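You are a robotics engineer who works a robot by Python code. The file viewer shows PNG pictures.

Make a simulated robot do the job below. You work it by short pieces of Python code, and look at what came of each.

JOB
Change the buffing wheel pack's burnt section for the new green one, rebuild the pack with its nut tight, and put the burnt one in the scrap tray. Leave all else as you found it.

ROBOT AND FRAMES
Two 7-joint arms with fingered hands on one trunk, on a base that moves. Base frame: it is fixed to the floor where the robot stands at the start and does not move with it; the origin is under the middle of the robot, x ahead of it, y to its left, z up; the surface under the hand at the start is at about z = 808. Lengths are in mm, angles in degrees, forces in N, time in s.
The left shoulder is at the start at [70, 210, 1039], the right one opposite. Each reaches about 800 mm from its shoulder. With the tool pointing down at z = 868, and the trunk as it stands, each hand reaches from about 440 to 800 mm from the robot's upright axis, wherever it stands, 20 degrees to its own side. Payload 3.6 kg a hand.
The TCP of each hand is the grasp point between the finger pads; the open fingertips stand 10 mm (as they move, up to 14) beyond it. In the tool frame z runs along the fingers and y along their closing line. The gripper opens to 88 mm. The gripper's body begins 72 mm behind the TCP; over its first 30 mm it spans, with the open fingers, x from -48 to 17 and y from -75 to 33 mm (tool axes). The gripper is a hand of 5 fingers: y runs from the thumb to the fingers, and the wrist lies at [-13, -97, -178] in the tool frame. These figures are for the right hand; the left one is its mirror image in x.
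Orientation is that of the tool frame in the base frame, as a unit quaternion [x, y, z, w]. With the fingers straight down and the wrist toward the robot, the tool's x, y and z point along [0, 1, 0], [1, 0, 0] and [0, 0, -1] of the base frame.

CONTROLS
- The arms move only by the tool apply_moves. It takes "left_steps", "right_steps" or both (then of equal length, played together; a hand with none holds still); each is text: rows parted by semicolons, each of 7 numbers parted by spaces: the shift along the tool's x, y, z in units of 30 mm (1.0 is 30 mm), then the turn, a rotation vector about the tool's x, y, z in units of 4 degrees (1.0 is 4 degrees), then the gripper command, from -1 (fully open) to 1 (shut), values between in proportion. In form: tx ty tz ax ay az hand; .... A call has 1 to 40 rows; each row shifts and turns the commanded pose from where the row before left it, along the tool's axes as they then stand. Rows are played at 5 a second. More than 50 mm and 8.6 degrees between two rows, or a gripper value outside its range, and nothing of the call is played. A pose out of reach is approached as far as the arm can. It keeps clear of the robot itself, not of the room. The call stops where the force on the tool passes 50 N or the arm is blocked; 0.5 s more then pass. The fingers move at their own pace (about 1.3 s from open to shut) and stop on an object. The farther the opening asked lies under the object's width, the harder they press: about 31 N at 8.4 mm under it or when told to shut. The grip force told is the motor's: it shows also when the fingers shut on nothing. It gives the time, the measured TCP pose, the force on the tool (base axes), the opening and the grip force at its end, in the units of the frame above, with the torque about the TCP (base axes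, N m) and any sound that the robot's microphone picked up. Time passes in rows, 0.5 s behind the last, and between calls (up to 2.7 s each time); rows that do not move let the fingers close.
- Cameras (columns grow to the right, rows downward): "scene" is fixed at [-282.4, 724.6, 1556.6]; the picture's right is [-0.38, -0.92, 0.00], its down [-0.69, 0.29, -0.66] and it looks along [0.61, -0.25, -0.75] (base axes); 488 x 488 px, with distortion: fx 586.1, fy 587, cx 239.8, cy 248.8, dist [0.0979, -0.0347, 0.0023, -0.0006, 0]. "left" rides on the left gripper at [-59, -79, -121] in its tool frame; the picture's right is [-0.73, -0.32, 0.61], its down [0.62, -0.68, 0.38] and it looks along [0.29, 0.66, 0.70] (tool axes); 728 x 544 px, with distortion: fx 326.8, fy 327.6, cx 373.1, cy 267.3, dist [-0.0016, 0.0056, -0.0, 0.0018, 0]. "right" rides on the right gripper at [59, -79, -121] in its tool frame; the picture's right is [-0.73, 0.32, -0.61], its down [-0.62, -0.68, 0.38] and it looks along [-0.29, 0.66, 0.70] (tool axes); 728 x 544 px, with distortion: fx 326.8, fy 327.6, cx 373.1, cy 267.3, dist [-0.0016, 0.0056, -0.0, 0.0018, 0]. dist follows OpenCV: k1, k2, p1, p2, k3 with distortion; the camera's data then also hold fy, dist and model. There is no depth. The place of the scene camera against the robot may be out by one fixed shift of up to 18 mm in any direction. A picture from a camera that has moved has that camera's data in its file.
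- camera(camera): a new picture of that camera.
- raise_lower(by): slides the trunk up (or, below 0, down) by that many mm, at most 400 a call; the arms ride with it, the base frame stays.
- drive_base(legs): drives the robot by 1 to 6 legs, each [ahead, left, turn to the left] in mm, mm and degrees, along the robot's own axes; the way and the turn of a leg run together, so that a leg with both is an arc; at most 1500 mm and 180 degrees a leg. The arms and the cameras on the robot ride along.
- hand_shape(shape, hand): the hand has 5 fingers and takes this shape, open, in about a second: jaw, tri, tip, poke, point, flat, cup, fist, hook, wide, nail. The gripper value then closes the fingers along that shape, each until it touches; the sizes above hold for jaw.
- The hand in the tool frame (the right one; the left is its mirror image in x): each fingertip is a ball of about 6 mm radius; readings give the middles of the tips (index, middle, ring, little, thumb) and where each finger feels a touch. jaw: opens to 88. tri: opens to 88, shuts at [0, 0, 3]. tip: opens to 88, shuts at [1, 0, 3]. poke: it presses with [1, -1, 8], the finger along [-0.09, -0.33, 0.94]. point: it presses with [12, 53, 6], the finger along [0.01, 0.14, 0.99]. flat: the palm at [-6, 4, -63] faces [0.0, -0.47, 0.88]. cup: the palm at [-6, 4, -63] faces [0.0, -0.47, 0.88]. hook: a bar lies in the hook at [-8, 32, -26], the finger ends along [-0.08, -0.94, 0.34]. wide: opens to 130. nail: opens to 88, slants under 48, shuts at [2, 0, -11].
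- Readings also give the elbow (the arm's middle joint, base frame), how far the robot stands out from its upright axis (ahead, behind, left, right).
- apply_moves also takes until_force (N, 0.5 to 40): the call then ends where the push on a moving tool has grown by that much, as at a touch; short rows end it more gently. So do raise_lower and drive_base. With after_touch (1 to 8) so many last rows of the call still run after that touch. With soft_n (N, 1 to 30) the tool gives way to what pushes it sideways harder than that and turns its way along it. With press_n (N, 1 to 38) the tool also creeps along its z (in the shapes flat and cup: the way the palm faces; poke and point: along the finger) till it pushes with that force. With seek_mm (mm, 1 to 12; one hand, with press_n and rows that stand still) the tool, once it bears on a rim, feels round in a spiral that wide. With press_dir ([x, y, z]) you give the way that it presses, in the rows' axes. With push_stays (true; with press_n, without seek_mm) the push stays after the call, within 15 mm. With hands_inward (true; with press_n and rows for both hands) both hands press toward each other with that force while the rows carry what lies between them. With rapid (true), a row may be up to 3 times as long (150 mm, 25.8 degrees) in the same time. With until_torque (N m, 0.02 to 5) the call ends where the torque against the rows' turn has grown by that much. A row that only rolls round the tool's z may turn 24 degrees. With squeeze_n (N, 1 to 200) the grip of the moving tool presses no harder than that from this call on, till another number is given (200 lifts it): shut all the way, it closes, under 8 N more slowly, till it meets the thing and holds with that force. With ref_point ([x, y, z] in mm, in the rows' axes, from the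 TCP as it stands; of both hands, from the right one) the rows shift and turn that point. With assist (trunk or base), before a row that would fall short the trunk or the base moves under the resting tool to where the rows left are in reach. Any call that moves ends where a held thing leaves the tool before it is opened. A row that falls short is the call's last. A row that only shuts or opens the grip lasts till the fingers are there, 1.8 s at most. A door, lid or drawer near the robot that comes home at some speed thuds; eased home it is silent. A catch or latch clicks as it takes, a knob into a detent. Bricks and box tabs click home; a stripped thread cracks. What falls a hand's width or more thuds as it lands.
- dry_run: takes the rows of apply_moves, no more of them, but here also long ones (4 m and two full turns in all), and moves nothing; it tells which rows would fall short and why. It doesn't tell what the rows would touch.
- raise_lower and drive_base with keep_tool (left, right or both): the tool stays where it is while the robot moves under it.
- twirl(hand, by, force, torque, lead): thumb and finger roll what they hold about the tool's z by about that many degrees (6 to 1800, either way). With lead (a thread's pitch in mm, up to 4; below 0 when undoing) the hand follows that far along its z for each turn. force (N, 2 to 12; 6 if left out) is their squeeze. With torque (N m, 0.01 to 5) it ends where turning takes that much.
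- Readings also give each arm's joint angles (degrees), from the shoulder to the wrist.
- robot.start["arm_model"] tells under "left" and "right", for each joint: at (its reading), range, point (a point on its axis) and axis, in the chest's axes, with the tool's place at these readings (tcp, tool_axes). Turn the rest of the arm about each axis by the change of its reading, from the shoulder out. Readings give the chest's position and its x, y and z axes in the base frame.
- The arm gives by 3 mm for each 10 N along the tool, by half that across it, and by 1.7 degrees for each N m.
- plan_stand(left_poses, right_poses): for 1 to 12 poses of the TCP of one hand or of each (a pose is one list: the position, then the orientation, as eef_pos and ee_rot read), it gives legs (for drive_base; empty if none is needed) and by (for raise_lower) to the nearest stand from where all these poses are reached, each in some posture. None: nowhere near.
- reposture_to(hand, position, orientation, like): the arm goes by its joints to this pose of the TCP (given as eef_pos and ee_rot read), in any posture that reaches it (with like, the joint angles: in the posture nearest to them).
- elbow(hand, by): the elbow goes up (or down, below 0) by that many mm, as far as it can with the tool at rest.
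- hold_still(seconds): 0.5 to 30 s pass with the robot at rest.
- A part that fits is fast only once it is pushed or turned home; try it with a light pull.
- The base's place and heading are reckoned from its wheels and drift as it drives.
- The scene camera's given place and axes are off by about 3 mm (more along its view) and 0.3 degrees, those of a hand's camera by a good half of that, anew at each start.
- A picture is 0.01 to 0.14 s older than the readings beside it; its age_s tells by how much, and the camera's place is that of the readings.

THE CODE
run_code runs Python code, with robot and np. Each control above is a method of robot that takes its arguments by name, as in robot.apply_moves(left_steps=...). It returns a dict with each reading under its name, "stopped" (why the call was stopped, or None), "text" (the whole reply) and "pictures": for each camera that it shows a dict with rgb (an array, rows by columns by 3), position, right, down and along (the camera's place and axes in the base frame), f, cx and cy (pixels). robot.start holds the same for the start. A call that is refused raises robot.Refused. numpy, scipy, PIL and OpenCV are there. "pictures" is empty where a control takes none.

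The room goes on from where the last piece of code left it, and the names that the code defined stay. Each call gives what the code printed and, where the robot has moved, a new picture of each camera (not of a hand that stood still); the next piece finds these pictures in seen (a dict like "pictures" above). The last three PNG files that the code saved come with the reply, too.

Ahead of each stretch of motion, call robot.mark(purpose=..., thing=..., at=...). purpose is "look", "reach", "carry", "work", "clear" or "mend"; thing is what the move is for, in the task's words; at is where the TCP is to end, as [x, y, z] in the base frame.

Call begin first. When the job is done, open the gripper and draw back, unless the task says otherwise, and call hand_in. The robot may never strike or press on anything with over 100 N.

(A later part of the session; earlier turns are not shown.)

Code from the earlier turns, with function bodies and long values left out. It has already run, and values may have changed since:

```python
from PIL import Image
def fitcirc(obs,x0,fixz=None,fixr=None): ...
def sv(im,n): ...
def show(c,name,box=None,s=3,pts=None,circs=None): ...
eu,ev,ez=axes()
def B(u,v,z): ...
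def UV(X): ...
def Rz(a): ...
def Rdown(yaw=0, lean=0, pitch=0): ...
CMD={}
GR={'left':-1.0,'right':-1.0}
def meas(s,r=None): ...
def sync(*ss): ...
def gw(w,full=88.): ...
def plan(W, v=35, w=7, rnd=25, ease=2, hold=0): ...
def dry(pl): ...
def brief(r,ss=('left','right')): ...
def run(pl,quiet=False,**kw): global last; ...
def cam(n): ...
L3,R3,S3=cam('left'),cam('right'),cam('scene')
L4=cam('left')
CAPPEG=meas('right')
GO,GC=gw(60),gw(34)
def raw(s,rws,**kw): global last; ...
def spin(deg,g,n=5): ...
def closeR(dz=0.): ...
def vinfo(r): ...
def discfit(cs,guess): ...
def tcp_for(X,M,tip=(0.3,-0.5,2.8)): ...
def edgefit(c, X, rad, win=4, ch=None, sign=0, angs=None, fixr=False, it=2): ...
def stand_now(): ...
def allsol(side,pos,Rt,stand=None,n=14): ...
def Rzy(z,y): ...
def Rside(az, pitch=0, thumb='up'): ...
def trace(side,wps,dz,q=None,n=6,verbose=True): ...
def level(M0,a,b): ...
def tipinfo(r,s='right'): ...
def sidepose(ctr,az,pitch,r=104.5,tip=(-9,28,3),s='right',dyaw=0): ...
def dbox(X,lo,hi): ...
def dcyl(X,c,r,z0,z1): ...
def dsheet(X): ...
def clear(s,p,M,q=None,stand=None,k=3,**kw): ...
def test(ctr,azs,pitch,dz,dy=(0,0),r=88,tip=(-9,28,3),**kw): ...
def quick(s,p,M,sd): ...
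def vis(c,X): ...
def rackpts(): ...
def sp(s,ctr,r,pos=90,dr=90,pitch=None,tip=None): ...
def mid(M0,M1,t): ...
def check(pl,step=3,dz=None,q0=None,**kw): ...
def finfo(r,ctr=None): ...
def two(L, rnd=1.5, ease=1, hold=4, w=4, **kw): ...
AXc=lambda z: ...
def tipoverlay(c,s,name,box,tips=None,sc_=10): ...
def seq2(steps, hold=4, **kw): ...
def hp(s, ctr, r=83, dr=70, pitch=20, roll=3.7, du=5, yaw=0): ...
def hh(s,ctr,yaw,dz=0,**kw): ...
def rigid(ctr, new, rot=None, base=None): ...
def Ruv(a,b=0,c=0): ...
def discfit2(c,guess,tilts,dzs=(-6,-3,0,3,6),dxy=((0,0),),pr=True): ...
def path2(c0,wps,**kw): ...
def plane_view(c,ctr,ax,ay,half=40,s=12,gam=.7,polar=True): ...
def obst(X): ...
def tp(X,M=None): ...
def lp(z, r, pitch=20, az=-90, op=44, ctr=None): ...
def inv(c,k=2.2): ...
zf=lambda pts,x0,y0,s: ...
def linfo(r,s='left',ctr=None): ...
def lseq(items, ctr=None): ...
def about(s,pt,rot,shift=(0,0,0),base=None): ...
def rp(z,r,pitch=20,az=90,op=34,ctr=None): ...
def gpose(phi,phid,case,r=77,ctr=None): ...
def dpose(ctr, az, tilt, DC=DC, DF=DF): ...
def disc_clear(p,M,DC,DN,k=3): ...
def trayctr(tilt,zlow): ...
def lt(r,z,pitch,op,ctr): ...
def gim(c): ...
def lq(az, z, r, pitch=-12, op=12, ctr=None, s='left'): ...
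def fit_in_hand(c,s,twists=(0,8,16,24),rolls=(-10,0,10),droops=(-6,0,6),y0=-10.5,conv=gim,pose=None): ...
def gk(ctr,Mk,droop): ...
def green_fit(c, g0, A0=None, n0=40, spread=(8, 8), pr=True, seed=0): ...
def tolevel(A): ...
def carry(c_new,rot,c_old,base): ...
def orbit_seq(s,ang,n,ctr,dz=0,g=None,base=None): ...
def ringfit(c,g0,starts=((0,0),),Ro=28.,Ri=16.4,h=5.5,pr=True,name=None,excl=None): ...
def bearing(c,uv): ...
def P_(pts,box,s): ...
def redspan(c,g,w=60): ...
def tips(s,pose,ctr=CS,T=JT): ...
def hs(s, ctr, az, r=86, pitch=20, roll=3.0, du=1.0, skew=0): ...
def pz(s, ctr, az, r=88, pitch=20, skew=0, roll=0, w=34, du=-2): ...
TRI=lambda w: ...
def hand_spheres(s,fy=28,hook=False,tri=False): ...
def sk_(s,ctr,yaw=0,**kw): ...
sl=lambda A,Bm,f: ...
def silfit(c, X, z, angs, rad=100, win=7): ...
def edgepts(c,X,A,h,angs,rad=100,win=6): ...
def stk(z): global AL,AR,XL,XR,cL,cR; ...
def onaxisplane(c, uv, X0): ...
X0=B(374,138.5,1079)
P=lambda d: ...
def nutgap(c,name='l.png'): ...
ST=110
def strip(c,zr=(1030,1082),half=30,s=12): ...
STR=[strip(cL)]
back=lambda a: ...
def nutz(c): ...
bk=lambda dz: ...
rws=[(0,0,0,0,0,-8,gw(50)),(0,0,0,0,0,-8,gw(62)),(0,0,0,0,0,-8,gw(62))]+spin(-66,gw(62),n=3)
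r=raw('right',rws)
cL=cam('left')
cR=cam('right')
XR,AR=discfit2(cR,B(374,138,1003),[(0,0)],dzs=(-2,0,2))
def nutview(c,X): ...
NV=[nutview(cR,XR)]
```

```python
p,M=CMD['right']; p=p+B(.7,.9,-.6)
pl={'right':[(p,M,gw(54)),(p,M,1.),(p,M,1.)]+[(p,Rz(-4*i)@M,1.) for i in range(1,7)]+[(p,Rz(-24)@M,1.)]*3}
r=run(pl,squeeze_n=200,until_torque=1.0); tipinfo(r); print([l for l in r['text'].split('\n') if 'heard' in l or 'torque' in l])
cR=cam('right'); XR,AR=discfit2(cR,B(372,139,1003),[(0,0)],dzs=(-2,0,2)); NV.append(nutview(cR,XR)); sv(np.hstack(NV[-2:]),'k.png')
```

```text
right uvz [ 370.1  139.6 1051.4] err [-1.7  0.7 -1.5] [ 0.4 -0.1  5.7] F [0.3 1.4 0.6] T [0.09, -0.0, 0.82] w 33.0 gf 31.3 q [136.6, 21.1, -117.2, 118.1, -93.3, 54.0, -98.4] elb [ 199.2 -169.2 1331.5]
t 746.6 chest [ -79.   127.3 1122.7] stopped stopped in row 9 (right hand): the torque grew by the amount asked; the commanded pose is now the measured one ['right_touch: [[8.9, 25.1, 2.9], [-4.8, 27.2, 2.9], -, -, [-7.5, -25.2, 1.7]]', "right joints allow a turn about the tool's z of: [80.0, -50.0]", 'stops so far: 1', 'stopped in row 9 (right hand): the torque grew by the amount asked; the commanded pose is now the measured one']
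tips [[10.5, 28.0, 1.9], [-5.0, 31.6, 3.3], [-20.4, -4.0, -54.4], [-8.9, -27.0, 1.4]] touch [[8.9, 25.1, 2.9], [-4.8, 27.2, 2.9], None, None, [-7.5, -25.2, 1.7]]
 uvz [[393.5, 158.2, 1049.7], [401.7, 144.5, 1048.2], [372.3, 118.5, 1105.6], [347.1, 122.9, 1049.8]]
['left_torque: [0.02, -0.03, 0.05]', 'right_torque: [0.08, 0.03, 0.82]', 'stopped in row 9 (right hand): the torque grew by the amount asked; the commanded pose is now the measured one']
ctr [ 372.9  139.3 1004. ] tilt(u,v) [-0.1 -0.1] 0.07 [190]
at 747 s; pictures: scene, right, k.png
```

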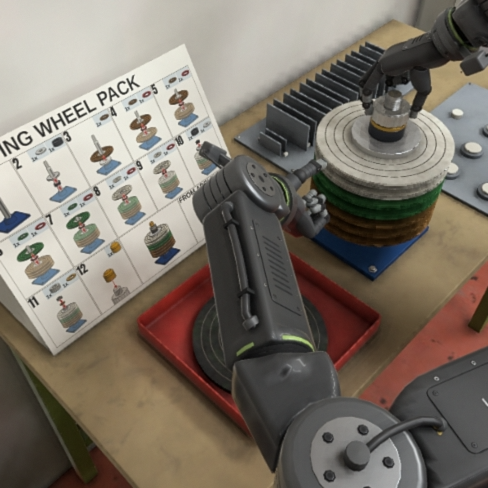

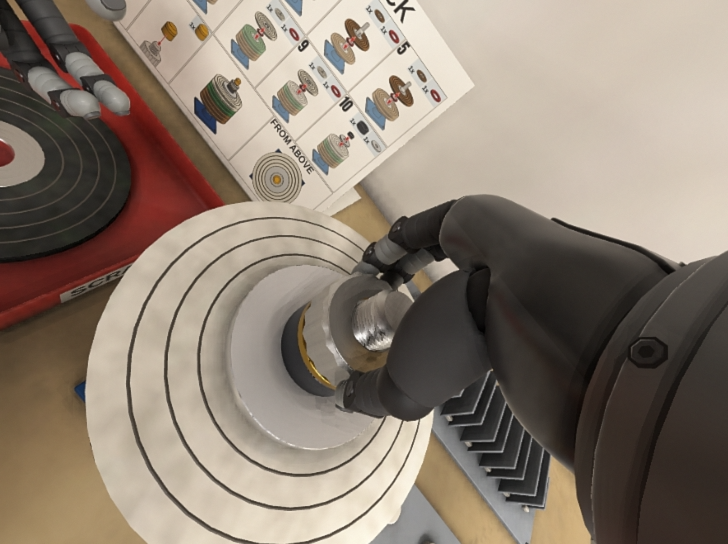

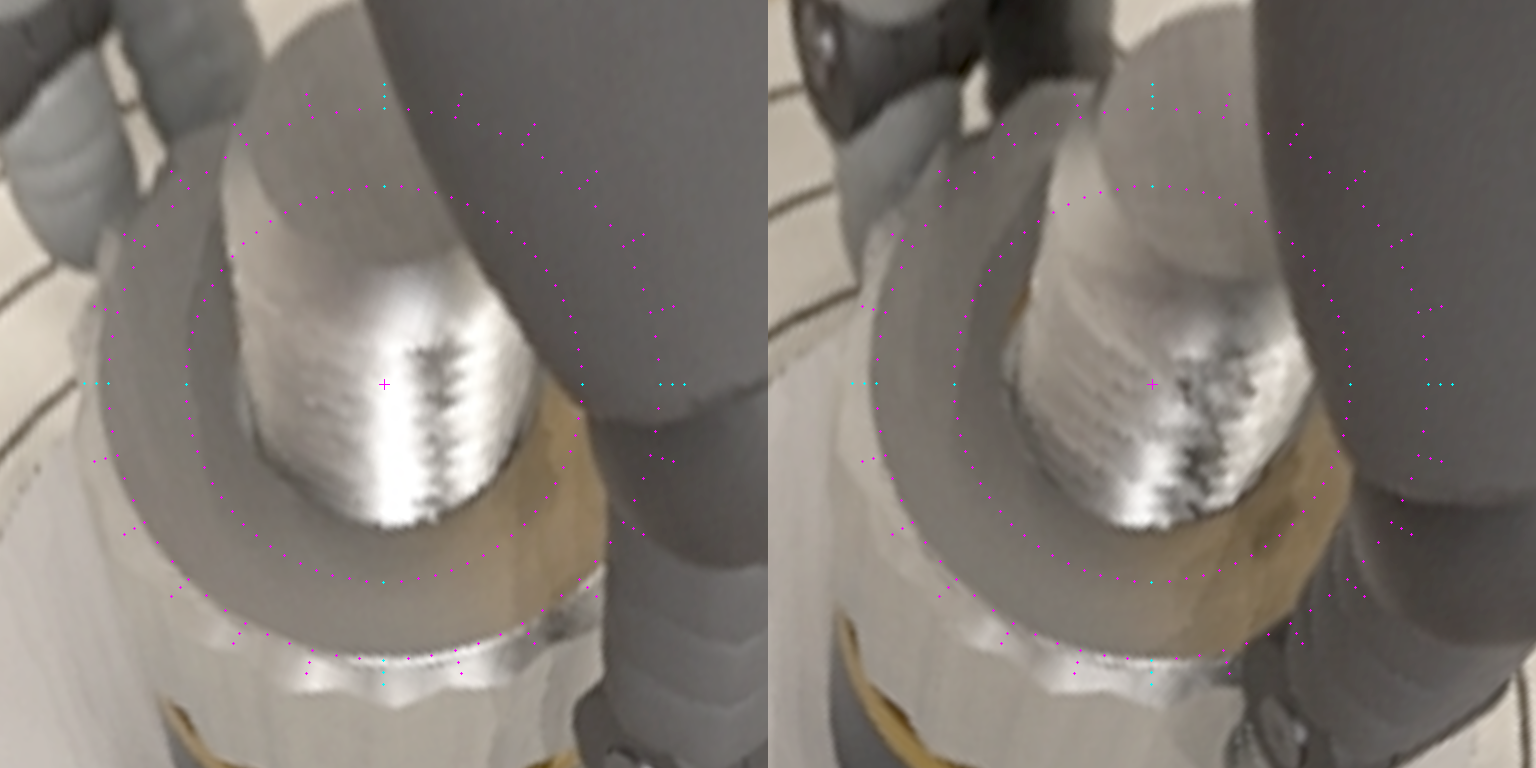

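```python
p,M=CMD['right']; p=p+B(1.2,-.3,1); M1=Rz(10)@M
MC=CAPPEG[1]; PRE=(CAPPEG[0]+B(0,0,42),MC)
first=[(p,Rz(4)@M,gw(40)),(p,Rz(8)@M,gw(56)),(p,M1,gw(66)),(p+B(0,0,2),M1,gw(66))]
old=CMD['right']; og=GR['right']; CMD['right']=first[-1][:2]; GR['right']=gw(66)
rest=plan({'right':[(p+B(6,-10,44),M1,gw(66),14),(B(372,-30,1090),sl(M1,MC,.4),gw(56),32),(B(352,-290,960),MC,gw(50),34),(*PRE,gw(50),22)]},rnd=30,ease=2,hold=1)['right']
CMD['right']=old; GR['right']=og
pl={'right':first+rest}; d=dry(pl); check(pl,step=3,tri=True,fy=39,k=2)
for w in pl['right'][2:14]:
    T=UV(w[0]+TRI(66)@w[1].T); print([ (round(min(dcyl(x,(372.5,138.8),26,802,1060),dcyl(x,(372.5,138.8),12,802,1079))-6)) for x in T],end=' ')
```

```text
{'right': 29} every row is in reach
right fingertips at the last pose, as now bent (base frame): [[460.0, -155.0, 861.0], [470.0, -167.0, 861.0], [446.0, -197.0, 919.0], [450.0, -206.0, 923.0], [419.0, -197.0, 861.0]]
r [ 371  139 1052] (26, [133, 25, -115, 117, -93, 51, -111]) [('spindle', 'curl', 6), ('pack', 'mid', 64)]
r [ 373  136 1068] (27, [134, 25, -114, 116, -90, 52, -114]) [('spindle', 'curl', 19), ('pack', 'mid', 79)]
r [ 376  105 1095] (26, [136, 31, -113, 116, -85, 55, -120]) [('spindle', 'mid', 41), ('pack', 'mid', 107)]
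r [ 373   10 1092] (20, [140, 47, -118, 123, -87, 58, -125]) [('spindle', 'mid', 94), ('pack', 'mid', 104)]
r [ 368  -83 1064] (15, [137, 66, -119, 128, -93, 64, -132]) [('pack', 'mid', 125), ('spindle', 'mid', 179)]
r [ 361 -173 1018] (13, [127, 84, -114, 129, -100, 67, -144]) [('pack', 'mid', 191), ('pegs', 'mid', 218)]
r [ 354 -263  973] (17, [14, 112, -22, 123, -92, 38, -153]) [('pegs', 'mid', 173), ('bench', 'mid', 188)]
r [ 350 -308  921] (13, [6, 115, -30, 117, -91, 24, -158]) [('pegs', 'mid', 121), ('bench', 'mid', 136)]
r [ 347 -332  868] (13, [-13, 119, -28, 112, -91, 6, -157]) [('pegs', 'mid', 68), ('bench', 'mid', 83)]
r [ 347 -335  862] (14, [-15, 120, -28, 111, -91, 4, -157]) [('pegs', 'mid', 61), ('bench', 'mid', 76)]
[7, 7, 16, 24, 8] [7, 7, 18, 25, 8] [7, 7, 23, 29, 8] [8, 8, 32, 38, 9] [16, 17, 45, 51, 17] [20, 25, 58, 65, 28] [22, 32, 71, 79, 41] [37, 48, 92, 102, 64] [59, 72, 117, 126, 91] [86, 100, 141, 152, 119] [115, 130, 168, 179, 148] [144, 159, 192, 204, 176]
at 747 s; pictures: scene
```

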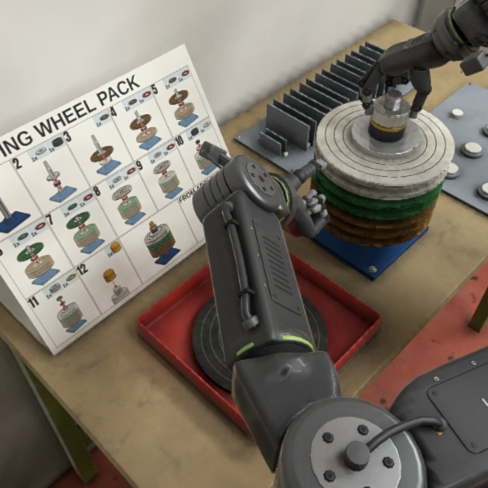

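```python
MC=Rdown(-12); PRE=(CAPPEG[0]+B(0,0,42),MC)
CMD['right']=first[-1][:2]; GR['right']=gw(66)
rest=plan({'right':[(p+B(6,-10,44),M1,gw(66),14),(B(378,-30,1090),sl(M1,MC,.5),gw(56),32),(B(356,-290,960),MC,gw(50),34),(*PRE,gw(50),22)]},rnd=30,ease=2,hold=1)['right']
CMD['right']=old; GR['right']=og
pl={'right':first+rest}; d=dry(pl)
if 'every row' in d['text']:
    robot.mark(purpose='reach',thing='cap',at=CAPPEG[0].round().tolist())
    r=run(pl); tipinfo(r)
    cR=cam('right'); cL=cam('left'); show(cR,'r.png',box=(250,260,420,440),s=5)
    STR.append(strip(cL)); sv(np.hstack(STR[-2:]),'st.png')
    for z in (830,832,834): print(edgefit(cR,B(347,-335,z),14,win=5,ch='yellow',sign=-1,angs=range(-110,60,5)))
```

```text
{'right': 29} every row is in reach
right fingertips at the last pose, as now bent (base frame): [[465.0, -162.0, 860.0], [471.0, -176.0, 860.0], [439.0, -198.0, 918.0], [440.0, -208.0, 922.0], [413.0, -190.0, 861.0]]
right uvz [ 335.9 -334.2  862.4] err [-11.2   1.2   0.8] [-0.1 -0.1 -1.4] F [-1.4 -0.5 -0.3] T [0.03, 0.01, -0.01] w 50.1 gf 0.0 q [113.5, 102.9, -125.6, 118.9, -125.0, 51.4, -137.9] elb [ -45.4 -391.1 1088.3]
t 753.5 chest [ -79.9  126.3 1123.1] stopped None ["right joints allow a turn about the tool's z of: [40.0, -20.0]", 'stops so far: 1']
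tips [[6.8, 31.5, 3.8], [-6.7, 31.2, 4.0], [-21.6, -4.9, -47.5], [0.0, -31.4, 2.9]] touch None
 uvz [[368.1, -334.9, 858.6], [364.7, -348.0, 858.5], [326.1, -354.0, 909.9], [305.4, -326.9, 859.5]]
[ 348.3 -332.9  830.    15.7    0.1   34. ]
[ 347.3 -331.9  832.    15.5    0.1   34. ]
[ 346.3 -331.   834.    15.3    0.    34. ]
at 753 s; pictures: scene, right, r.png, st.png
```

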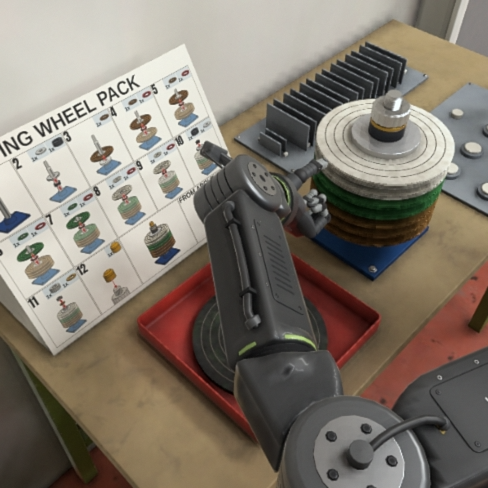

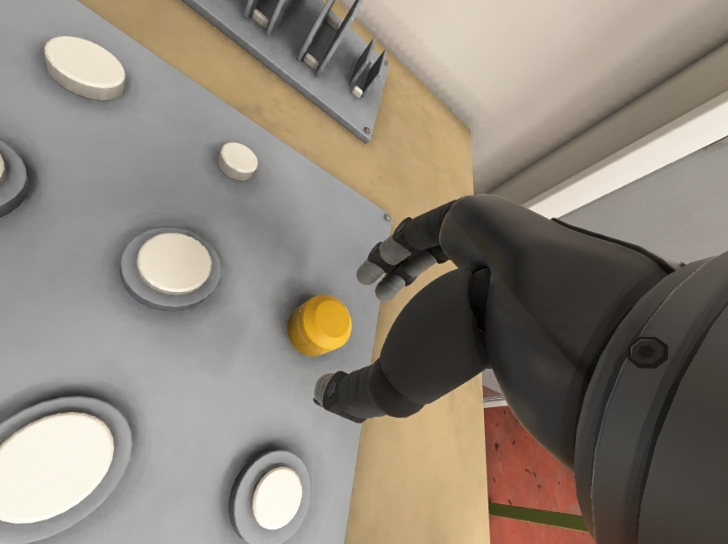

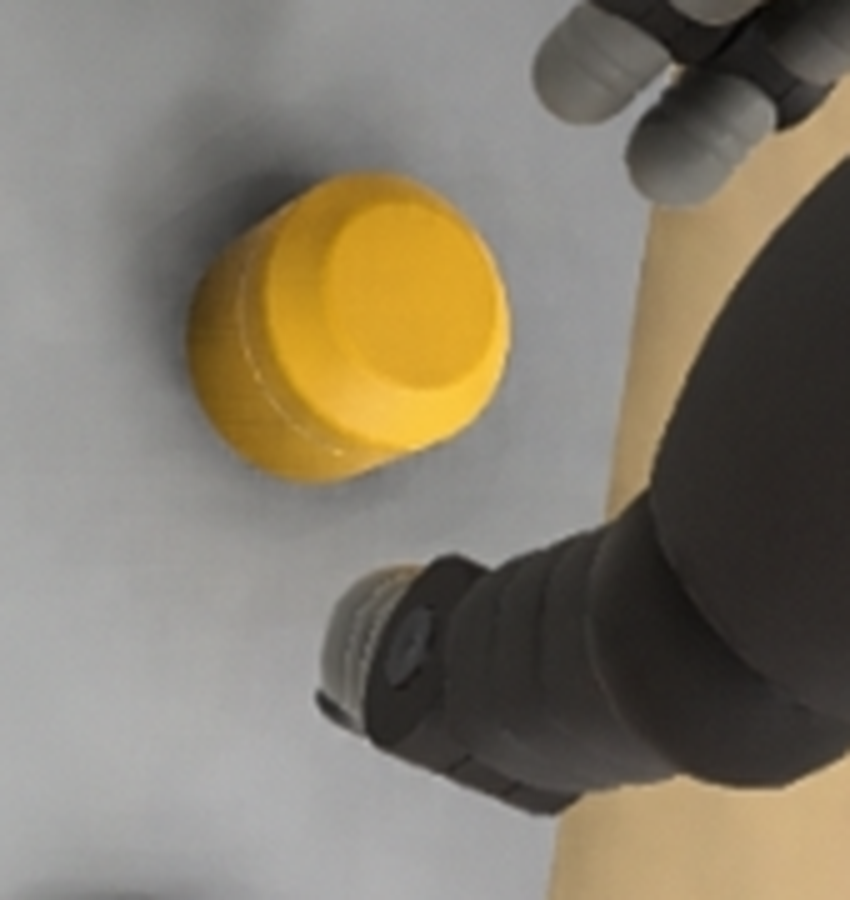

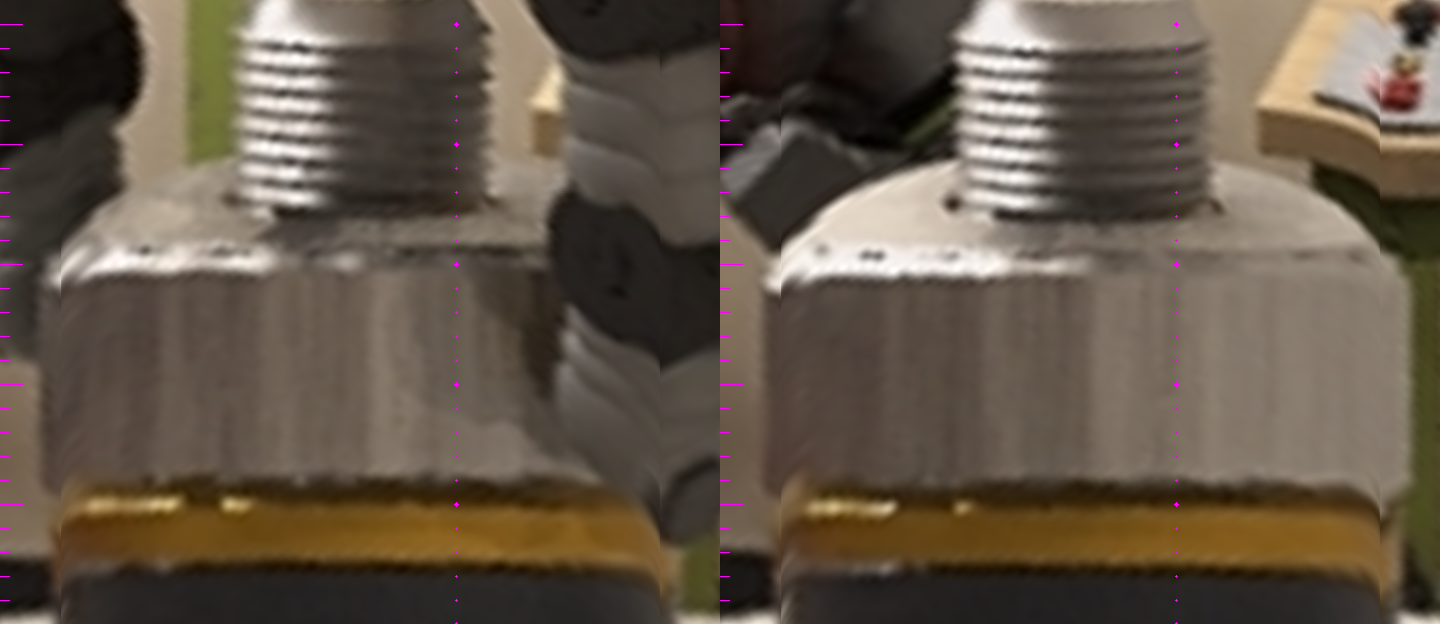

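```python
sync('right')
foot=P_([(188,340),(195,390),(220,440),(260,472),(310,484),(200,283)],(250,260),5)
topc=P_([(328,275),(345,222),(400,200),(455,225),(494,300),(475,365),(420,389),(360,360)],(250,260),5)
for z in (806,808,810): q,e=fitcirc([(cR,foot)],np.r_[B(347,-333,z),15],fixz=z); print('foot',z,UV([*q[:2],z]),q[3].round(1),np.abs(e).max())
for z in (831,833,835): q,e=fitcirc([(cR,topc)],np.r_[B(347,-333,z),10],fixz=z); print('top',z,UV([*q[:2],z]),q[3].round(1),np.abs(e).max())
```

```text
foot 806 [ 350.2 -335.1  806. ] 16.0 0.2
foot 808 [ 349.3 -334.3  808. ] 15.8 0.2
foot 810 [ 348.5 -333.4  810. ] 15.6 0.2
top 831 [ 350.6 -334.7  831. ] 10.9 0.2
top 833 [ 349.5 -333.8  833. ] 10.7 0.2
top 835 [ 348.5 -332.8  835. ] 10.6 0.2
at 753 s; pictures: none, as the robot has not moved
```

```python
MC=CMD['right'][1]; MC=Rdown(np.degrees(np.arctan2(*UV(MC[:,1])[[1,0]])))
tg=B(349.5,-334.2,821)
pl=plan({'right':[(tg+B(-1,0,22),MC,gw(48),10),(tg,MC,gw(48),6)]},rnd=8,ease=1,hold=2)
d=dry(pl)
if 'every row' in d['text']: r=run(pl); tipinfo(r)
```

```text
{'right': 9} every row is in reach
right fingertips at the last pose, as now bent (base frame): [[481.0, -159.0, 818.0], [484.0, -173.0, 818.0], [449.0, -193.0, 869.0], [450.0, -202.0, 874.0], [421.0, -176.0, 819.0]]
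right uvz [ 349.7 -333.9  823.5] err [0.2 0.3 2.5] [-0.2  0.1 -0. ] F [ 0.3 -0.5 -0.2] T [0.03, -0.0, 0.04] w 47.2 gf 0.1 q [109.4, 96.3, -131.6, 113.7, -131.4, 42.5, -129.0] elb [ -15.3 -389.5 1103. ]
t 755.3 chest [ -80.2  126.4 1126.7] stopped None ['left_mean force: [0.15, 0.4, 0.02]', 'right_mean force: [0.01, 0.24, -0.36]', "right joints allow a turn about the tool's z of: [70.0, -20.0]", 'stops so far: 1']
tips [[7.4, 29.8, 4.1], [-7.5, 29.6, 3.4], [-21.1, -6.1, -45.8], [0.4, -29.8, 2.9]] touch None
 uvz [[380.4, -333.6, 819.4], [376.8, -348.1, 820.1], [338.9, -352.9, 869.4], [320.8, -326.6, 820.6]]
at 755 s; pictures: scene, right
```

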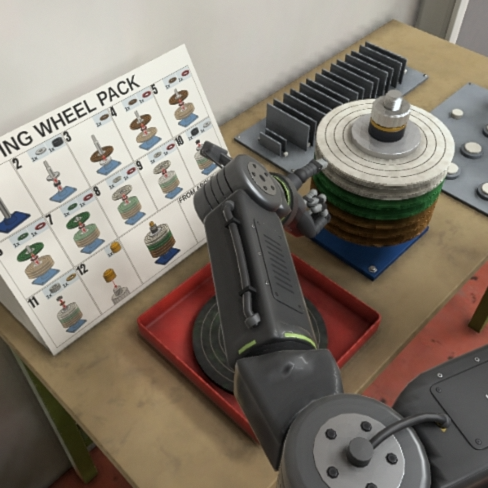

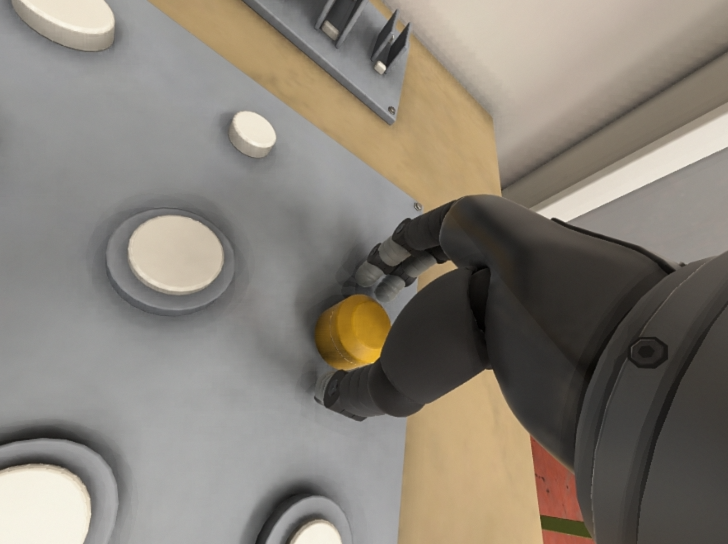

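```python
p,M=CMD['right']; p=p+B(0,0,-2)
robot.mark(purpose='carry',thing='cap',at=B(373,138,1078).round().tolist())
pl={'right':[(p,M,gw(40)),(p,M,gw(14)),(p,M,gw(14))]+[(p+B(0,0,z),M,gw(14)) for z in (2,6,13,22,32)]}
r=run(pl,squeeze_n=15); tipinfo(r)
cR=cam('right'); show(cR,'r.png',box=(290,260,420,400),s=7)
```

```text
right uvz [ 348.6 -333.   853.6] err [-0.9  1.2  2.6] [-0.1 -0.1 -0. ] F [-0.7  0.2 -0.4] T [0.02, -0.04, -0.02] w 21.8 gf 15.1 q [110.7, 98.4, -127.3, 115.9, -127.2, 47.3, -133.3] elb [ -23.5 -390.2 1105.7]
t 758.0 chest [ -81.   125.4 1129.1] stopped None ['right_touch: [[6.2, 15.4, 3.1], [-5.5, 14.6, 4.0], -, -, [-0.1, -15.5, 2.8]]', "right joints allow a turn about the tool's z of: [50.0, -20.0]", 'stops so far: 1']
tips [[6.9, 18.2, 2.9], [-7.4, 17.7, 4.3], [-21.0, -4.6, -54.1], [-0.1, -18.4, 2.5]] touch [[6.2, 15.4, 3.1], [-5.5, 14.6, 4.0], None, None, [-0.1, -15.5, 2.8]]
 uvz [[367.9, -330.5, 850.7], [364.1, -344.3, 849.3], [339.2, -352.2, 907.7], [330.7, -328.8, 851.1]]
at 758 s; pictures: scene, right, r.png
```

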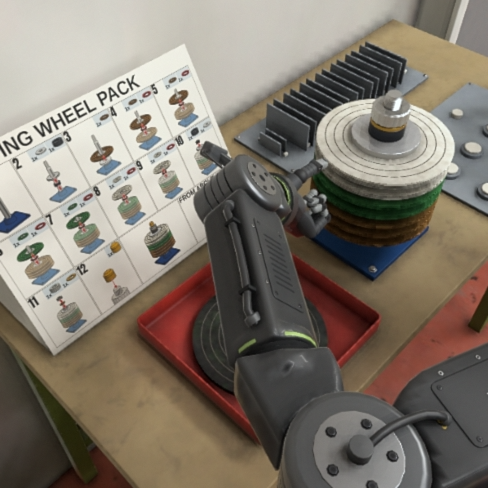

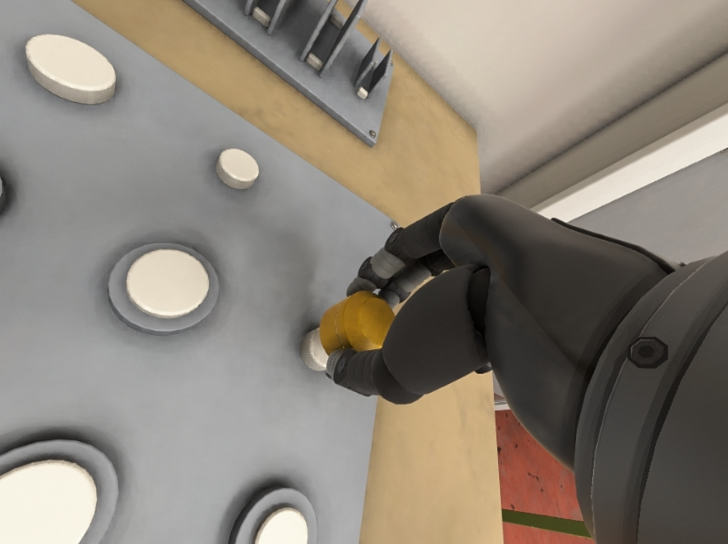

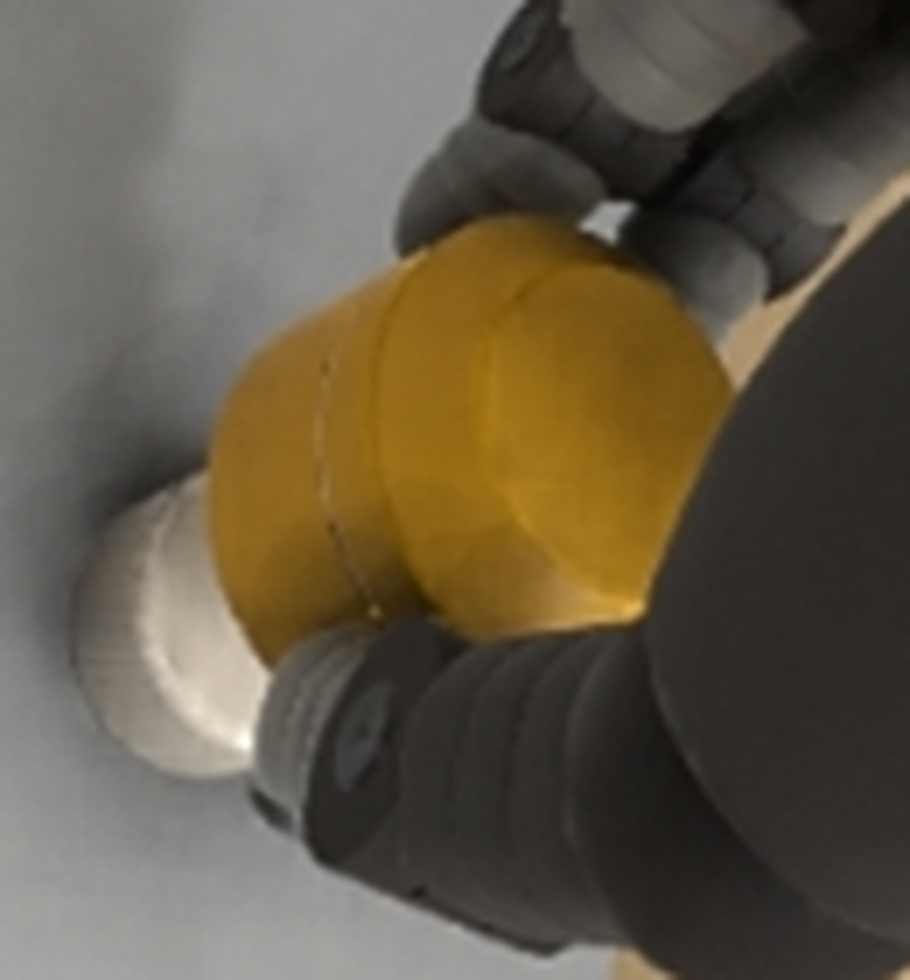

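```python
sync('right'); p,M=CMD['right']; MY=Rdown(-3); tg=B(373.2,138.3,1103)
pl=plan({'right':[(p+B(4,22,80),M,None,26),(B(378,-60,1090),sl(M,MY,.6),None,34),(tg+B(0,-32,13),MY,None,30),(tg,MY,None,10)]},rnd=60,ease=3,hold=2)
d=dry(pl); check(pl,step=4,tri=True,k=2)
if 'every row' in d['text']:
    r=run(pl); tipinfo(r)
    cR=cam('right'); cL=cam('left')
    XR,AR=discfit2(cR,B(374,138,1003),[(0,0)],dzs=(-2,0,2))
    show(cR,'r.png',box=(250,260,420,420),s=6); show(cL,'l.png',box=(490,390,630,520),s=8)
```

```text
{'right': 28} every row is in reach
right fingertips at the last pose, as now bent (base frame): [[306.0, 285.0, 1099.0], [311.0, 271.0, 1098.0], [294.0, 251.0, 1156.0], [296.0, 241.0, 1161.0], [273.0, 266.0, 1099.0]]
r [ 352 -315  913] (23, [11, 107, -30, 121, -119, 40, -122]) [('pegs', 'mid', 112), ('bench', 'mid', 127)]
r [ 361 -226  987] (14, [-5, 115, -1, 129, -110, 50, -112]) [('pegs', 'mid', 186), ('pack', 'cam', 200)]
r [ 372 -116 1055] (12, [-22, 127, 32, 130, -97, 59, -103]) [('pack', 'thumb', 157), ('spindle', 'cam', 179)]
r [ 376   -5 1099] (6, [-35, 141, 58, 123, -90, 69, -96]) [('pack', 'mid', 118), ('spindle', 'thumb', 121)]
r [ 374   97 1112] (-1, [-42, 147, 68, 119, -90, 74, -92]) [('spindle', 'mid', 59), ('pack', 'mid', 124)]
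r [ 373  132 1106] (-1, [-42, 147, 68, 119, -90, 74, -92]) [('spindle', 'mid', 47), ('pack', 'mid', 117)]
r [ 373  138 1103] (-1, [-42, 147, 68, 119, -90, 74, -92]) [('spindle', 'mid', 45), ('pack', 'mid', 115)]
r [ 373  138 1103] (-1, [-42, 147, 68, 119, -90, 74, -92]) [('spindle', 'mid', 45), ('pack', 'mid', 115)]
right uvz [ 373.7  137.5 1103.4] err [ 0.5 -0.8  0.4] [ 0.1  0.1 -0. ] F [-0.7  0.1 -0.3] T [0.02, 0.04, -0.02] w 22.1 gf 14.8 q [143.8, 14.9, -116.2, 110.4, -81.2, 66.4, -87.6] elb [ 178.9 -137.2 1362.5]
t 764.4 chest [ -78.7  127.9 1124. ] stopped None ['left_mean force: [-0.34, 0.21, -0.17]', 'right_mean force: [-0.2, -0.11, -0.12]', 'right_touch: [[6.4, 15.1, 2.6], [-7.5, 15.7, 3.1], -, -, [-0.4, -16.1, 3.4]]', "right joints allow a turn about the tool's z of: [60.0, -70.0]", 'stops so far: 1']
tips [[6.6, 16.9, 2.9], [-8.4, 18.9, 3.3], [-21.3, -4.1, -54.9], [-0.1, -18.4, 2.5]] touch [[6.4, 15.1, 2.6], [-7.5, 15.7, 3.1], None, None, [-0.4, -16.1, 3.4]]
 uvz [[391.0, 143.2, 1100.5], [392.2, 128.1, 1100.1], [368.6, 116.4, 1158.3], [355.4, 138.4, 1100.9]]
ctr [ 373.9  139.  1003.4] tilt(u,v) [-0.1  0.1] 0.08 [224]
at 764 s; pictures: scene, right, r.png, l.png
```

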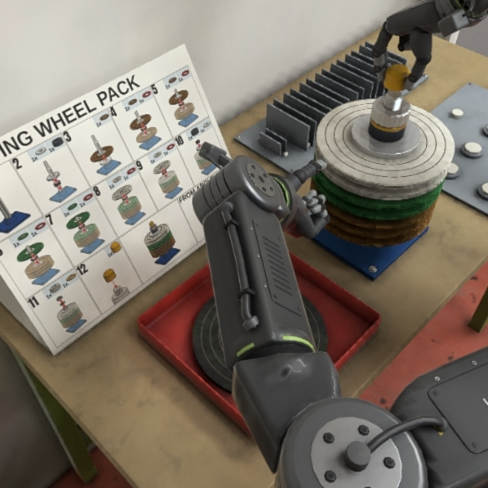

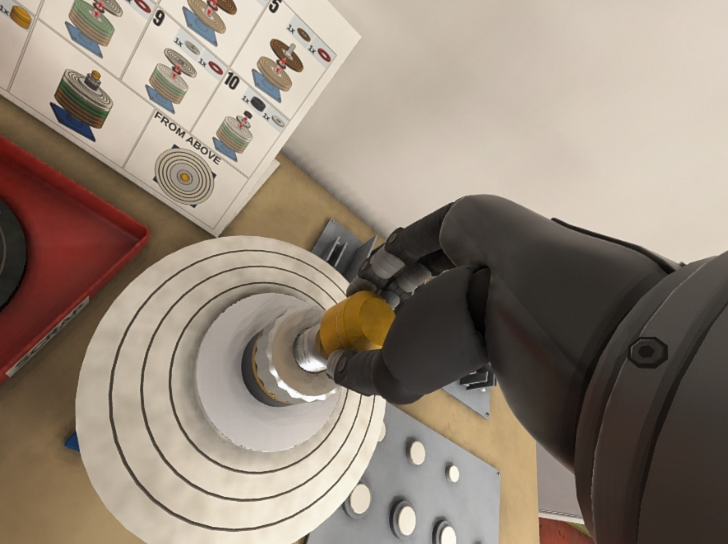

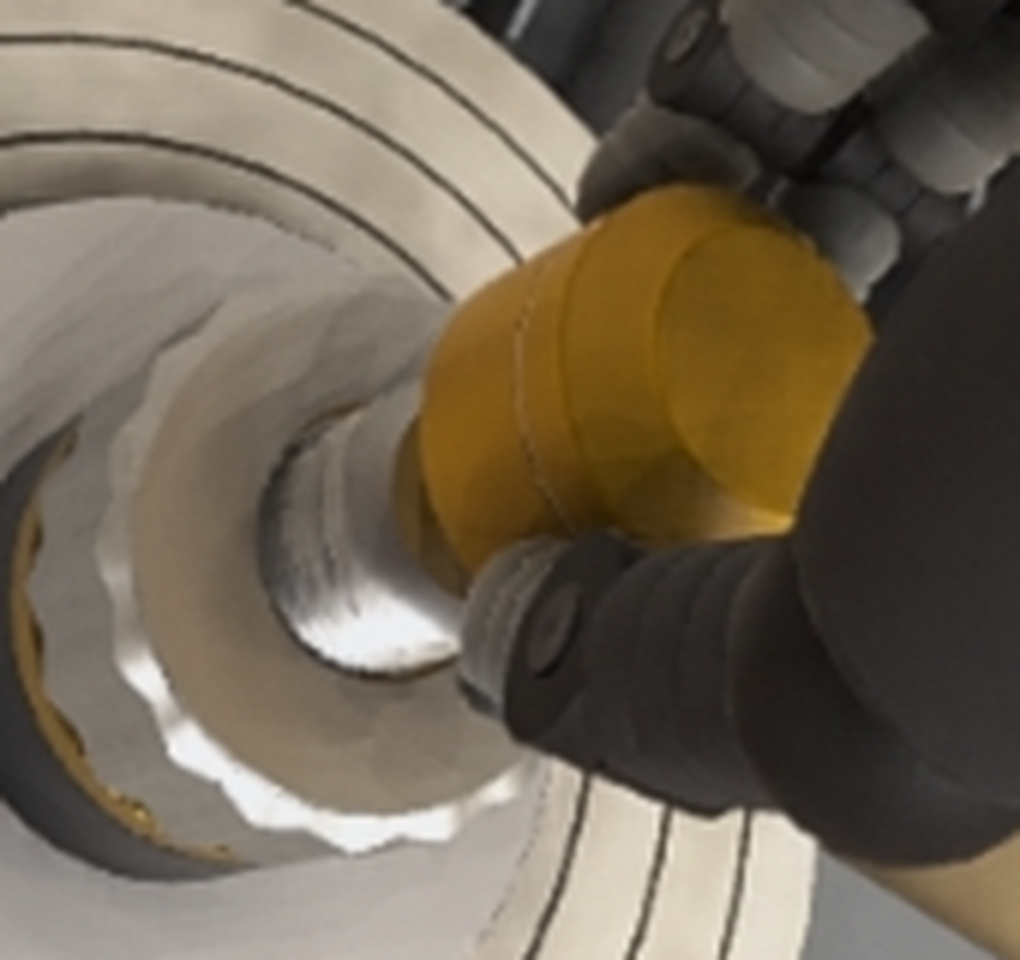

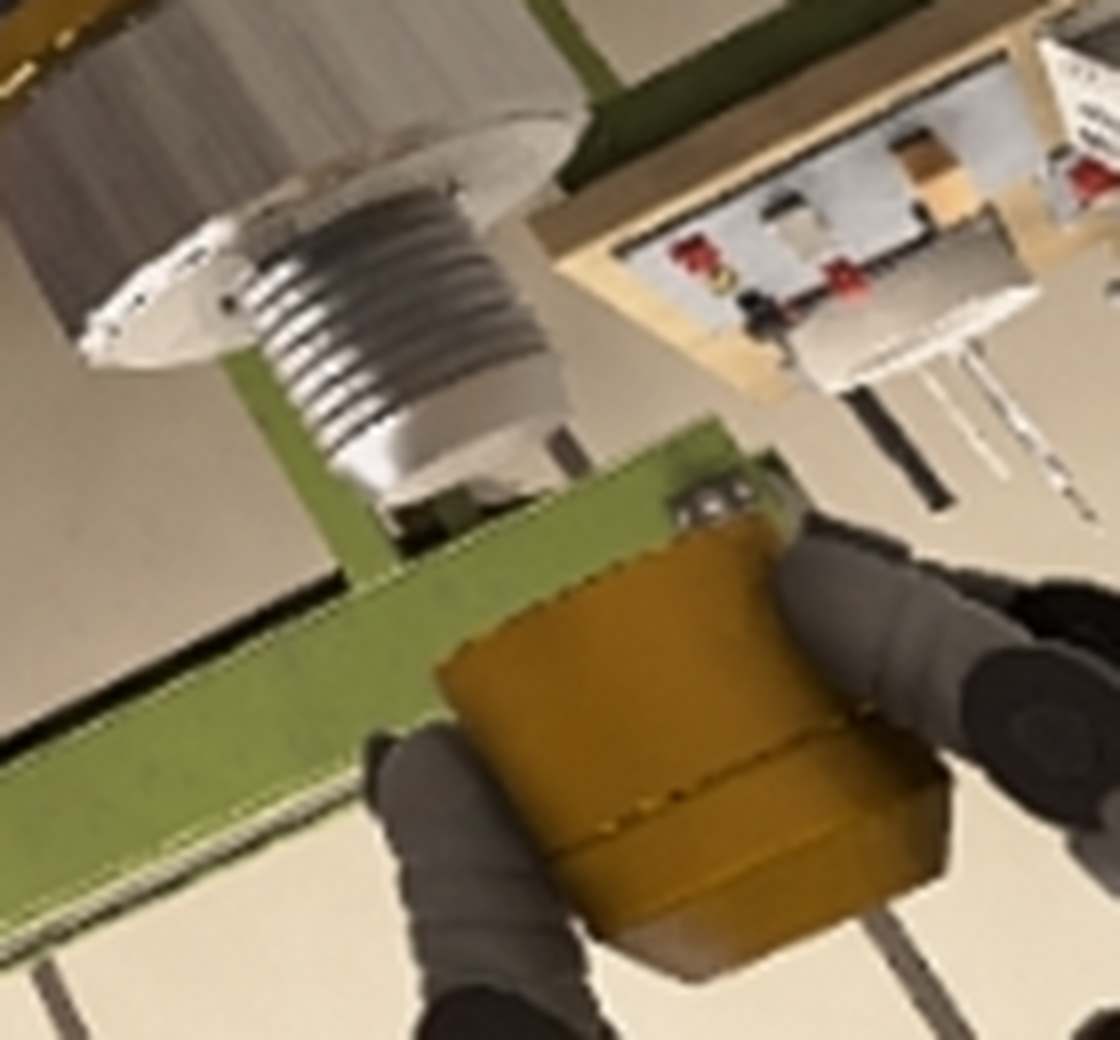

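```python
print('L',onaxisplane(cL,P_([(331,462),(553,350),(436,672),(768,515),(597,938),(950,778),(697,984),(945,872)],(490,390),8),X0))
capf=P_([(423,400),(421,450),(435,515),(465,570),(440,335),(465,298)],(250,260),6)
capt=P_([(657,325),(672,260),(715,226),(770,226),(830,270),(868,330),(668,405),(710,475),(775,515)],(250,260),6)
thr=P_([(263,530),(275,470),(310,430),(275,610),(320,660),(385,678)],(250,260),6)
tip=P_([(392,480),(400,440),(400,540),(430,580)],(250,260),6)
for z in (1090,1092): q,e=fitcirc([(cR,capf)],np.r_[B(373,138,z),15.5],fixz=z,fixr=15.5); print('cap foot',z,UV([*q[:2],z]),np.abs(e).max())
for z in (1115,1117): q,e=fitcirc([(cR,capt)],np.r_[B(373,138,z),10.5],fixz=z); print('cap top',z,UV([*q[:2],z]),q[3].round(1),np.abs(e).max())
for z in (1059,1060): q,e=fitcirc([(cR,thr)],np.r_[B(373,138,z),12],fixz=z,fixr=12.); print('thread at nut',z,UV([*q[:2],z]),np.abs(e).max())
print('R',onaxisplane(cR,P_([(340,418),(400,385),(420,670),(455,660),(470,295),(580,228),(690,185),(660,545)],(250,260),6),X0))
```

```text
L (array([[ -11.5, 1075.3],
       [  10.8, 1075.1],
       [ -13.2, 1092.2],
       [  18. , 1092.1],
       [ -13.1, 1112. ],
       [  17.7, 1111.8],
       [  -8.1, 1116.9],
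       [  13.2, 1116.7]]), array([ 1. , -0.1,  0. ]))
cap foot 1090 [ 376.5  137.5 1090. ] 0.3
cap foot 1092 [ 375.5  138.2 1092. ] 0.3
cap top 1115 [ 376.9  137.  1115. ] 11.0 0.4
cap top 1117 [ 375.5  138.2 1117. ] 10.8 0.4
thread at nut 1059 [ 373.6  139.  1059. ] 0.4
thread at nut 1060 [ 373.3  139.3 1060. ] 0.4
R (array([[  12.2, 1059.6],
       [  12.3, 1071.4],
       [ -12.1, 1057. ],
       [ -12.2, 1063.4],
       [  16.2, 1086.6],
       [  16.4, 1103.8],
       [  15.1, 1117.8],
       [  -8.7, 1098.2]]), array([0.6, 0.8, 0. ]))
at 764 s; pictures: none, as the robot has not moved
```

```python
sync('right'); p,M=CMD['right']; d=B(-2.6,1.3,0)
robot.mark(purpose='work',thing='cap',at=(p+d+B(0,0,-27)).round().tolist())
pl={'right':[(p+d*f+B(0,0,-z),M,GR['right']) for f,z in ((.45,1.5),(.9,4.5),(1,8),(1,11),(1,14),(1,17),(1,19.5),(1,22),(1,24),(1,26),(1,28),(1,30),(1,32))]}
r=run(pl,until_force=14); tipinfo(r); print([l for l in r['text'].split('\n') if 'heard' in l or 'sound' in l])
cL=cam('left'); sv(np.hstack([strip(L3,zr=(1030,1100),s=9),strip(cL,zr=(1030,1100),s=9)]),'st3.png')
```

```text
right uvz [ 371.9  139.3 1075.2] err [0.7 0.5 3.8] [ 0.1 -0.1 -0.2] F [2.5 0.7 9.8] T [-0.02, -0.0, 0.0] w 23.8 gf 15.0 q [141.8, 14.1, -117.8, 113.5, -85.4, 64.3, -82.4] elb [ 187.  -131.7 1354.2]
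t 767.3 chest [ -80.   127.6 1123. ] stopped None ['right_touch: [[6.9, 15.4, 2.7], [-5.9, 15.1, 3.1], -, -, [0.5, -15.0, 2.4]]', "right joints allow a turn about the tool's z of: [60.0, -70.0]", 'heard: snap', 'stops so far: 1']
tips [[7.0, 18.8, 3.4], [-7.3, 17.9, 2.2], [-21.3, -4.1, -54.9], [-0.3, -19.0, 1.7]] touch [[6.9, 15.4, 2.7], [-5.9, 15.1, 3.1], None, None, [0.5, -15.0, 2.4]]
 uvz [[391.0, 145.2, 1071.8], [389.3, 131.0, 1073.0], [366.6, 118.1, 1130.0], [352.9, 140.0, 1073.5]]
['heard: snap']
at 767 s; pictures: scene, right, st3.png
```

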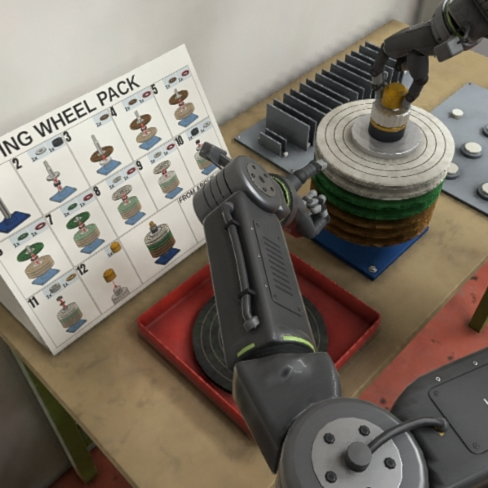

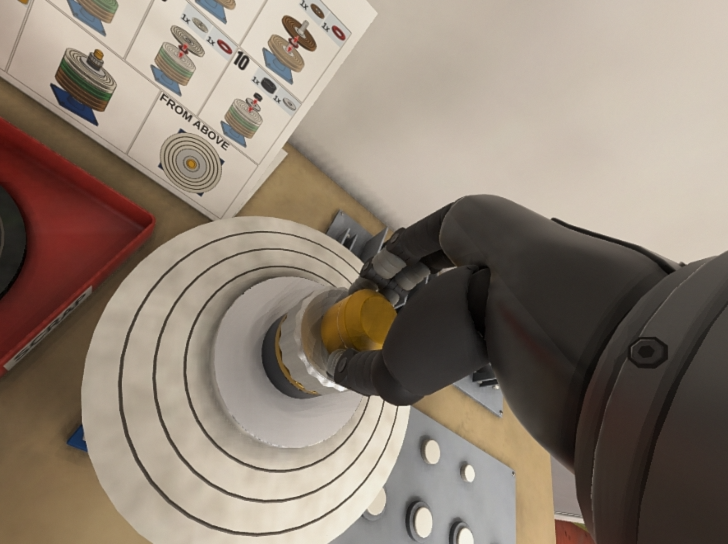

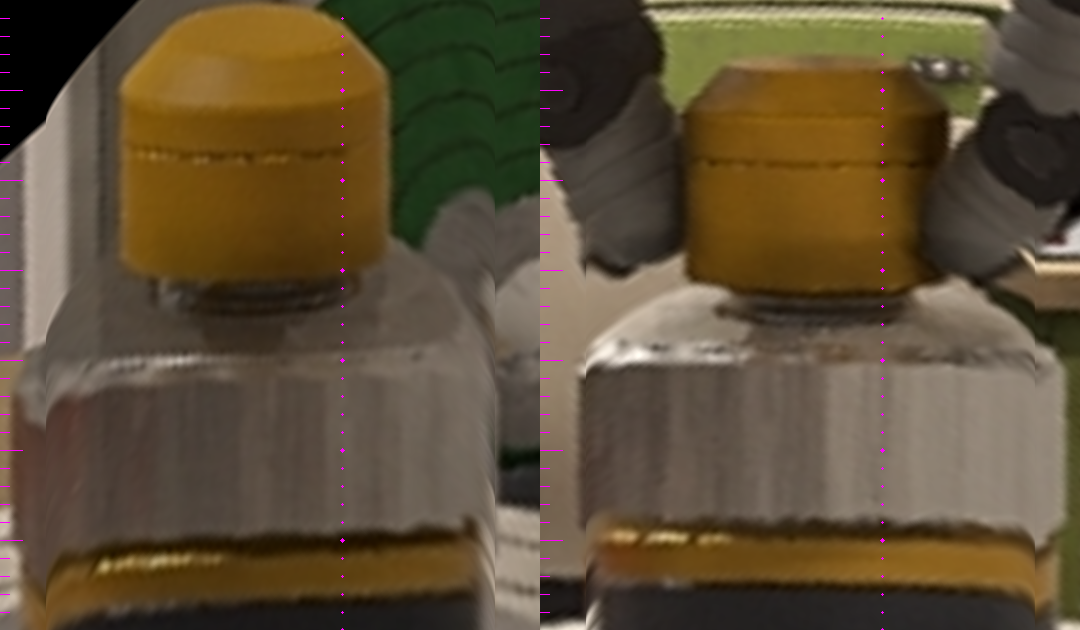

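```python
p,M=CMD['right']; sync('left'); pl_,Ml=CMD['left']
first=[(p+B(0,0,2),M,gw(34)),(p+B(0,0,3.5),M,gw(52)),(p+B(0,0,6),M,gw(64))]
CMD['right']=first[-1][:2]; GR['right']=gw(64)
endR=B(345,-75,1110)
rest=plan({'right':[(p+B(0,-14,40),M,gw(64),14),(endR,Rdown(0,15),-1.,30)],'left':[(pl_+B(-3,6,3),Ml,-1.),(pl_+B(-25,45,25),Ml,-1.)]},rnd=25,ease=2,hold=1)
CMD['right']=(p,M); GR['right']=gw(14)
pl={'right':first+rest['right'],'left':[(pl_,Ml,gw(42))]*3+rest['left']}
d=dry(pl); print(clear('left',*pl['left'][-1][:2],fy=50,tri=True),clear('right',*pl['right'][-1][:2],fy=50,tri=True))
if 'every row' in d['text']:
    robot.mark(purpose='clear',thing='buffing wheel pack',at=endR.round().tolist())
    r=run(pl)
    cL=cam('left'); cR=cam('right'); cS=cam('scene')
    show(cL,'l.png',box=(330,150,680,500),s=3); show(cS,'s.png',s=2.2); sv(np.hstack([np.array(Image.fromarray(c['rgb']).resize((732,732),Image.LANCZOS)) for c in (S3,cS)]),'cmp.png')
```

```text
{'right': 16, 'left': 16} every row is in reach
left fingertips at the last pose, as now bent (base frame): [[178.0, 460.0, 1033.0], [164.0, 453.0, 1033.0], [130.0, 490.0, 1068.0], [119.0, 490.0, 1069.0], [171.0, 455.0, 1088.0]]
right fingertips at the last pose, as now bent (base frame): [[362.0, 79.0, 1108.0], [367.0, 67.0, 1104.0], [358.0, 32.0, 1157.0], [361.0, 22.0, 1158.0], [330.0, 59.0, 1107.0]]
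[('pack', 'mid', 140), ('tray', 'mid', 183), ('bench', 'mid', 192)] [('pack', 'mid', 165), ('spindle', 'mid', 197), ('rack', 'mid', 306)]
right uvz [ 345.2  -77.9 1109.2] err [ 0.2 -2.9 -0.8] [ 0.3 -0.1  0.1] F [-0.4 -0.8 -0.5] T [-0.01, -0.02, 0.01] w 86.0 gf 0.2 q [149.1, 70.0, -121.8, 129.9, -85.2, 66.1, -114.7] elb [  67.7 -361.8 1227.1]
left uvz [ 334.6  353.4 1060.6] err [-0.1 -2.2  0.9] [0.  0.1 0.1] F [-0.1  1.   0.5] T [0.02, -0.01, -0.01] w 82.1 gf 0.1 q [103.7, 85.1, -96.9, 113.8, 138.3, -69.5, 116.2] elb [  39.2  642.7 1129.9]
t 770.8 chest [ -79.4  126.9 1123.3] stopped None ["left joints allow a turn about the tool's z of: [70.0, -20.0]", "right joints allow a turn about the tool's z of: [80.0, -40.0]", 'stops so far: 1']
at 771 s; pictures: scene, right, left, l.png, s.png, cmp.png
```

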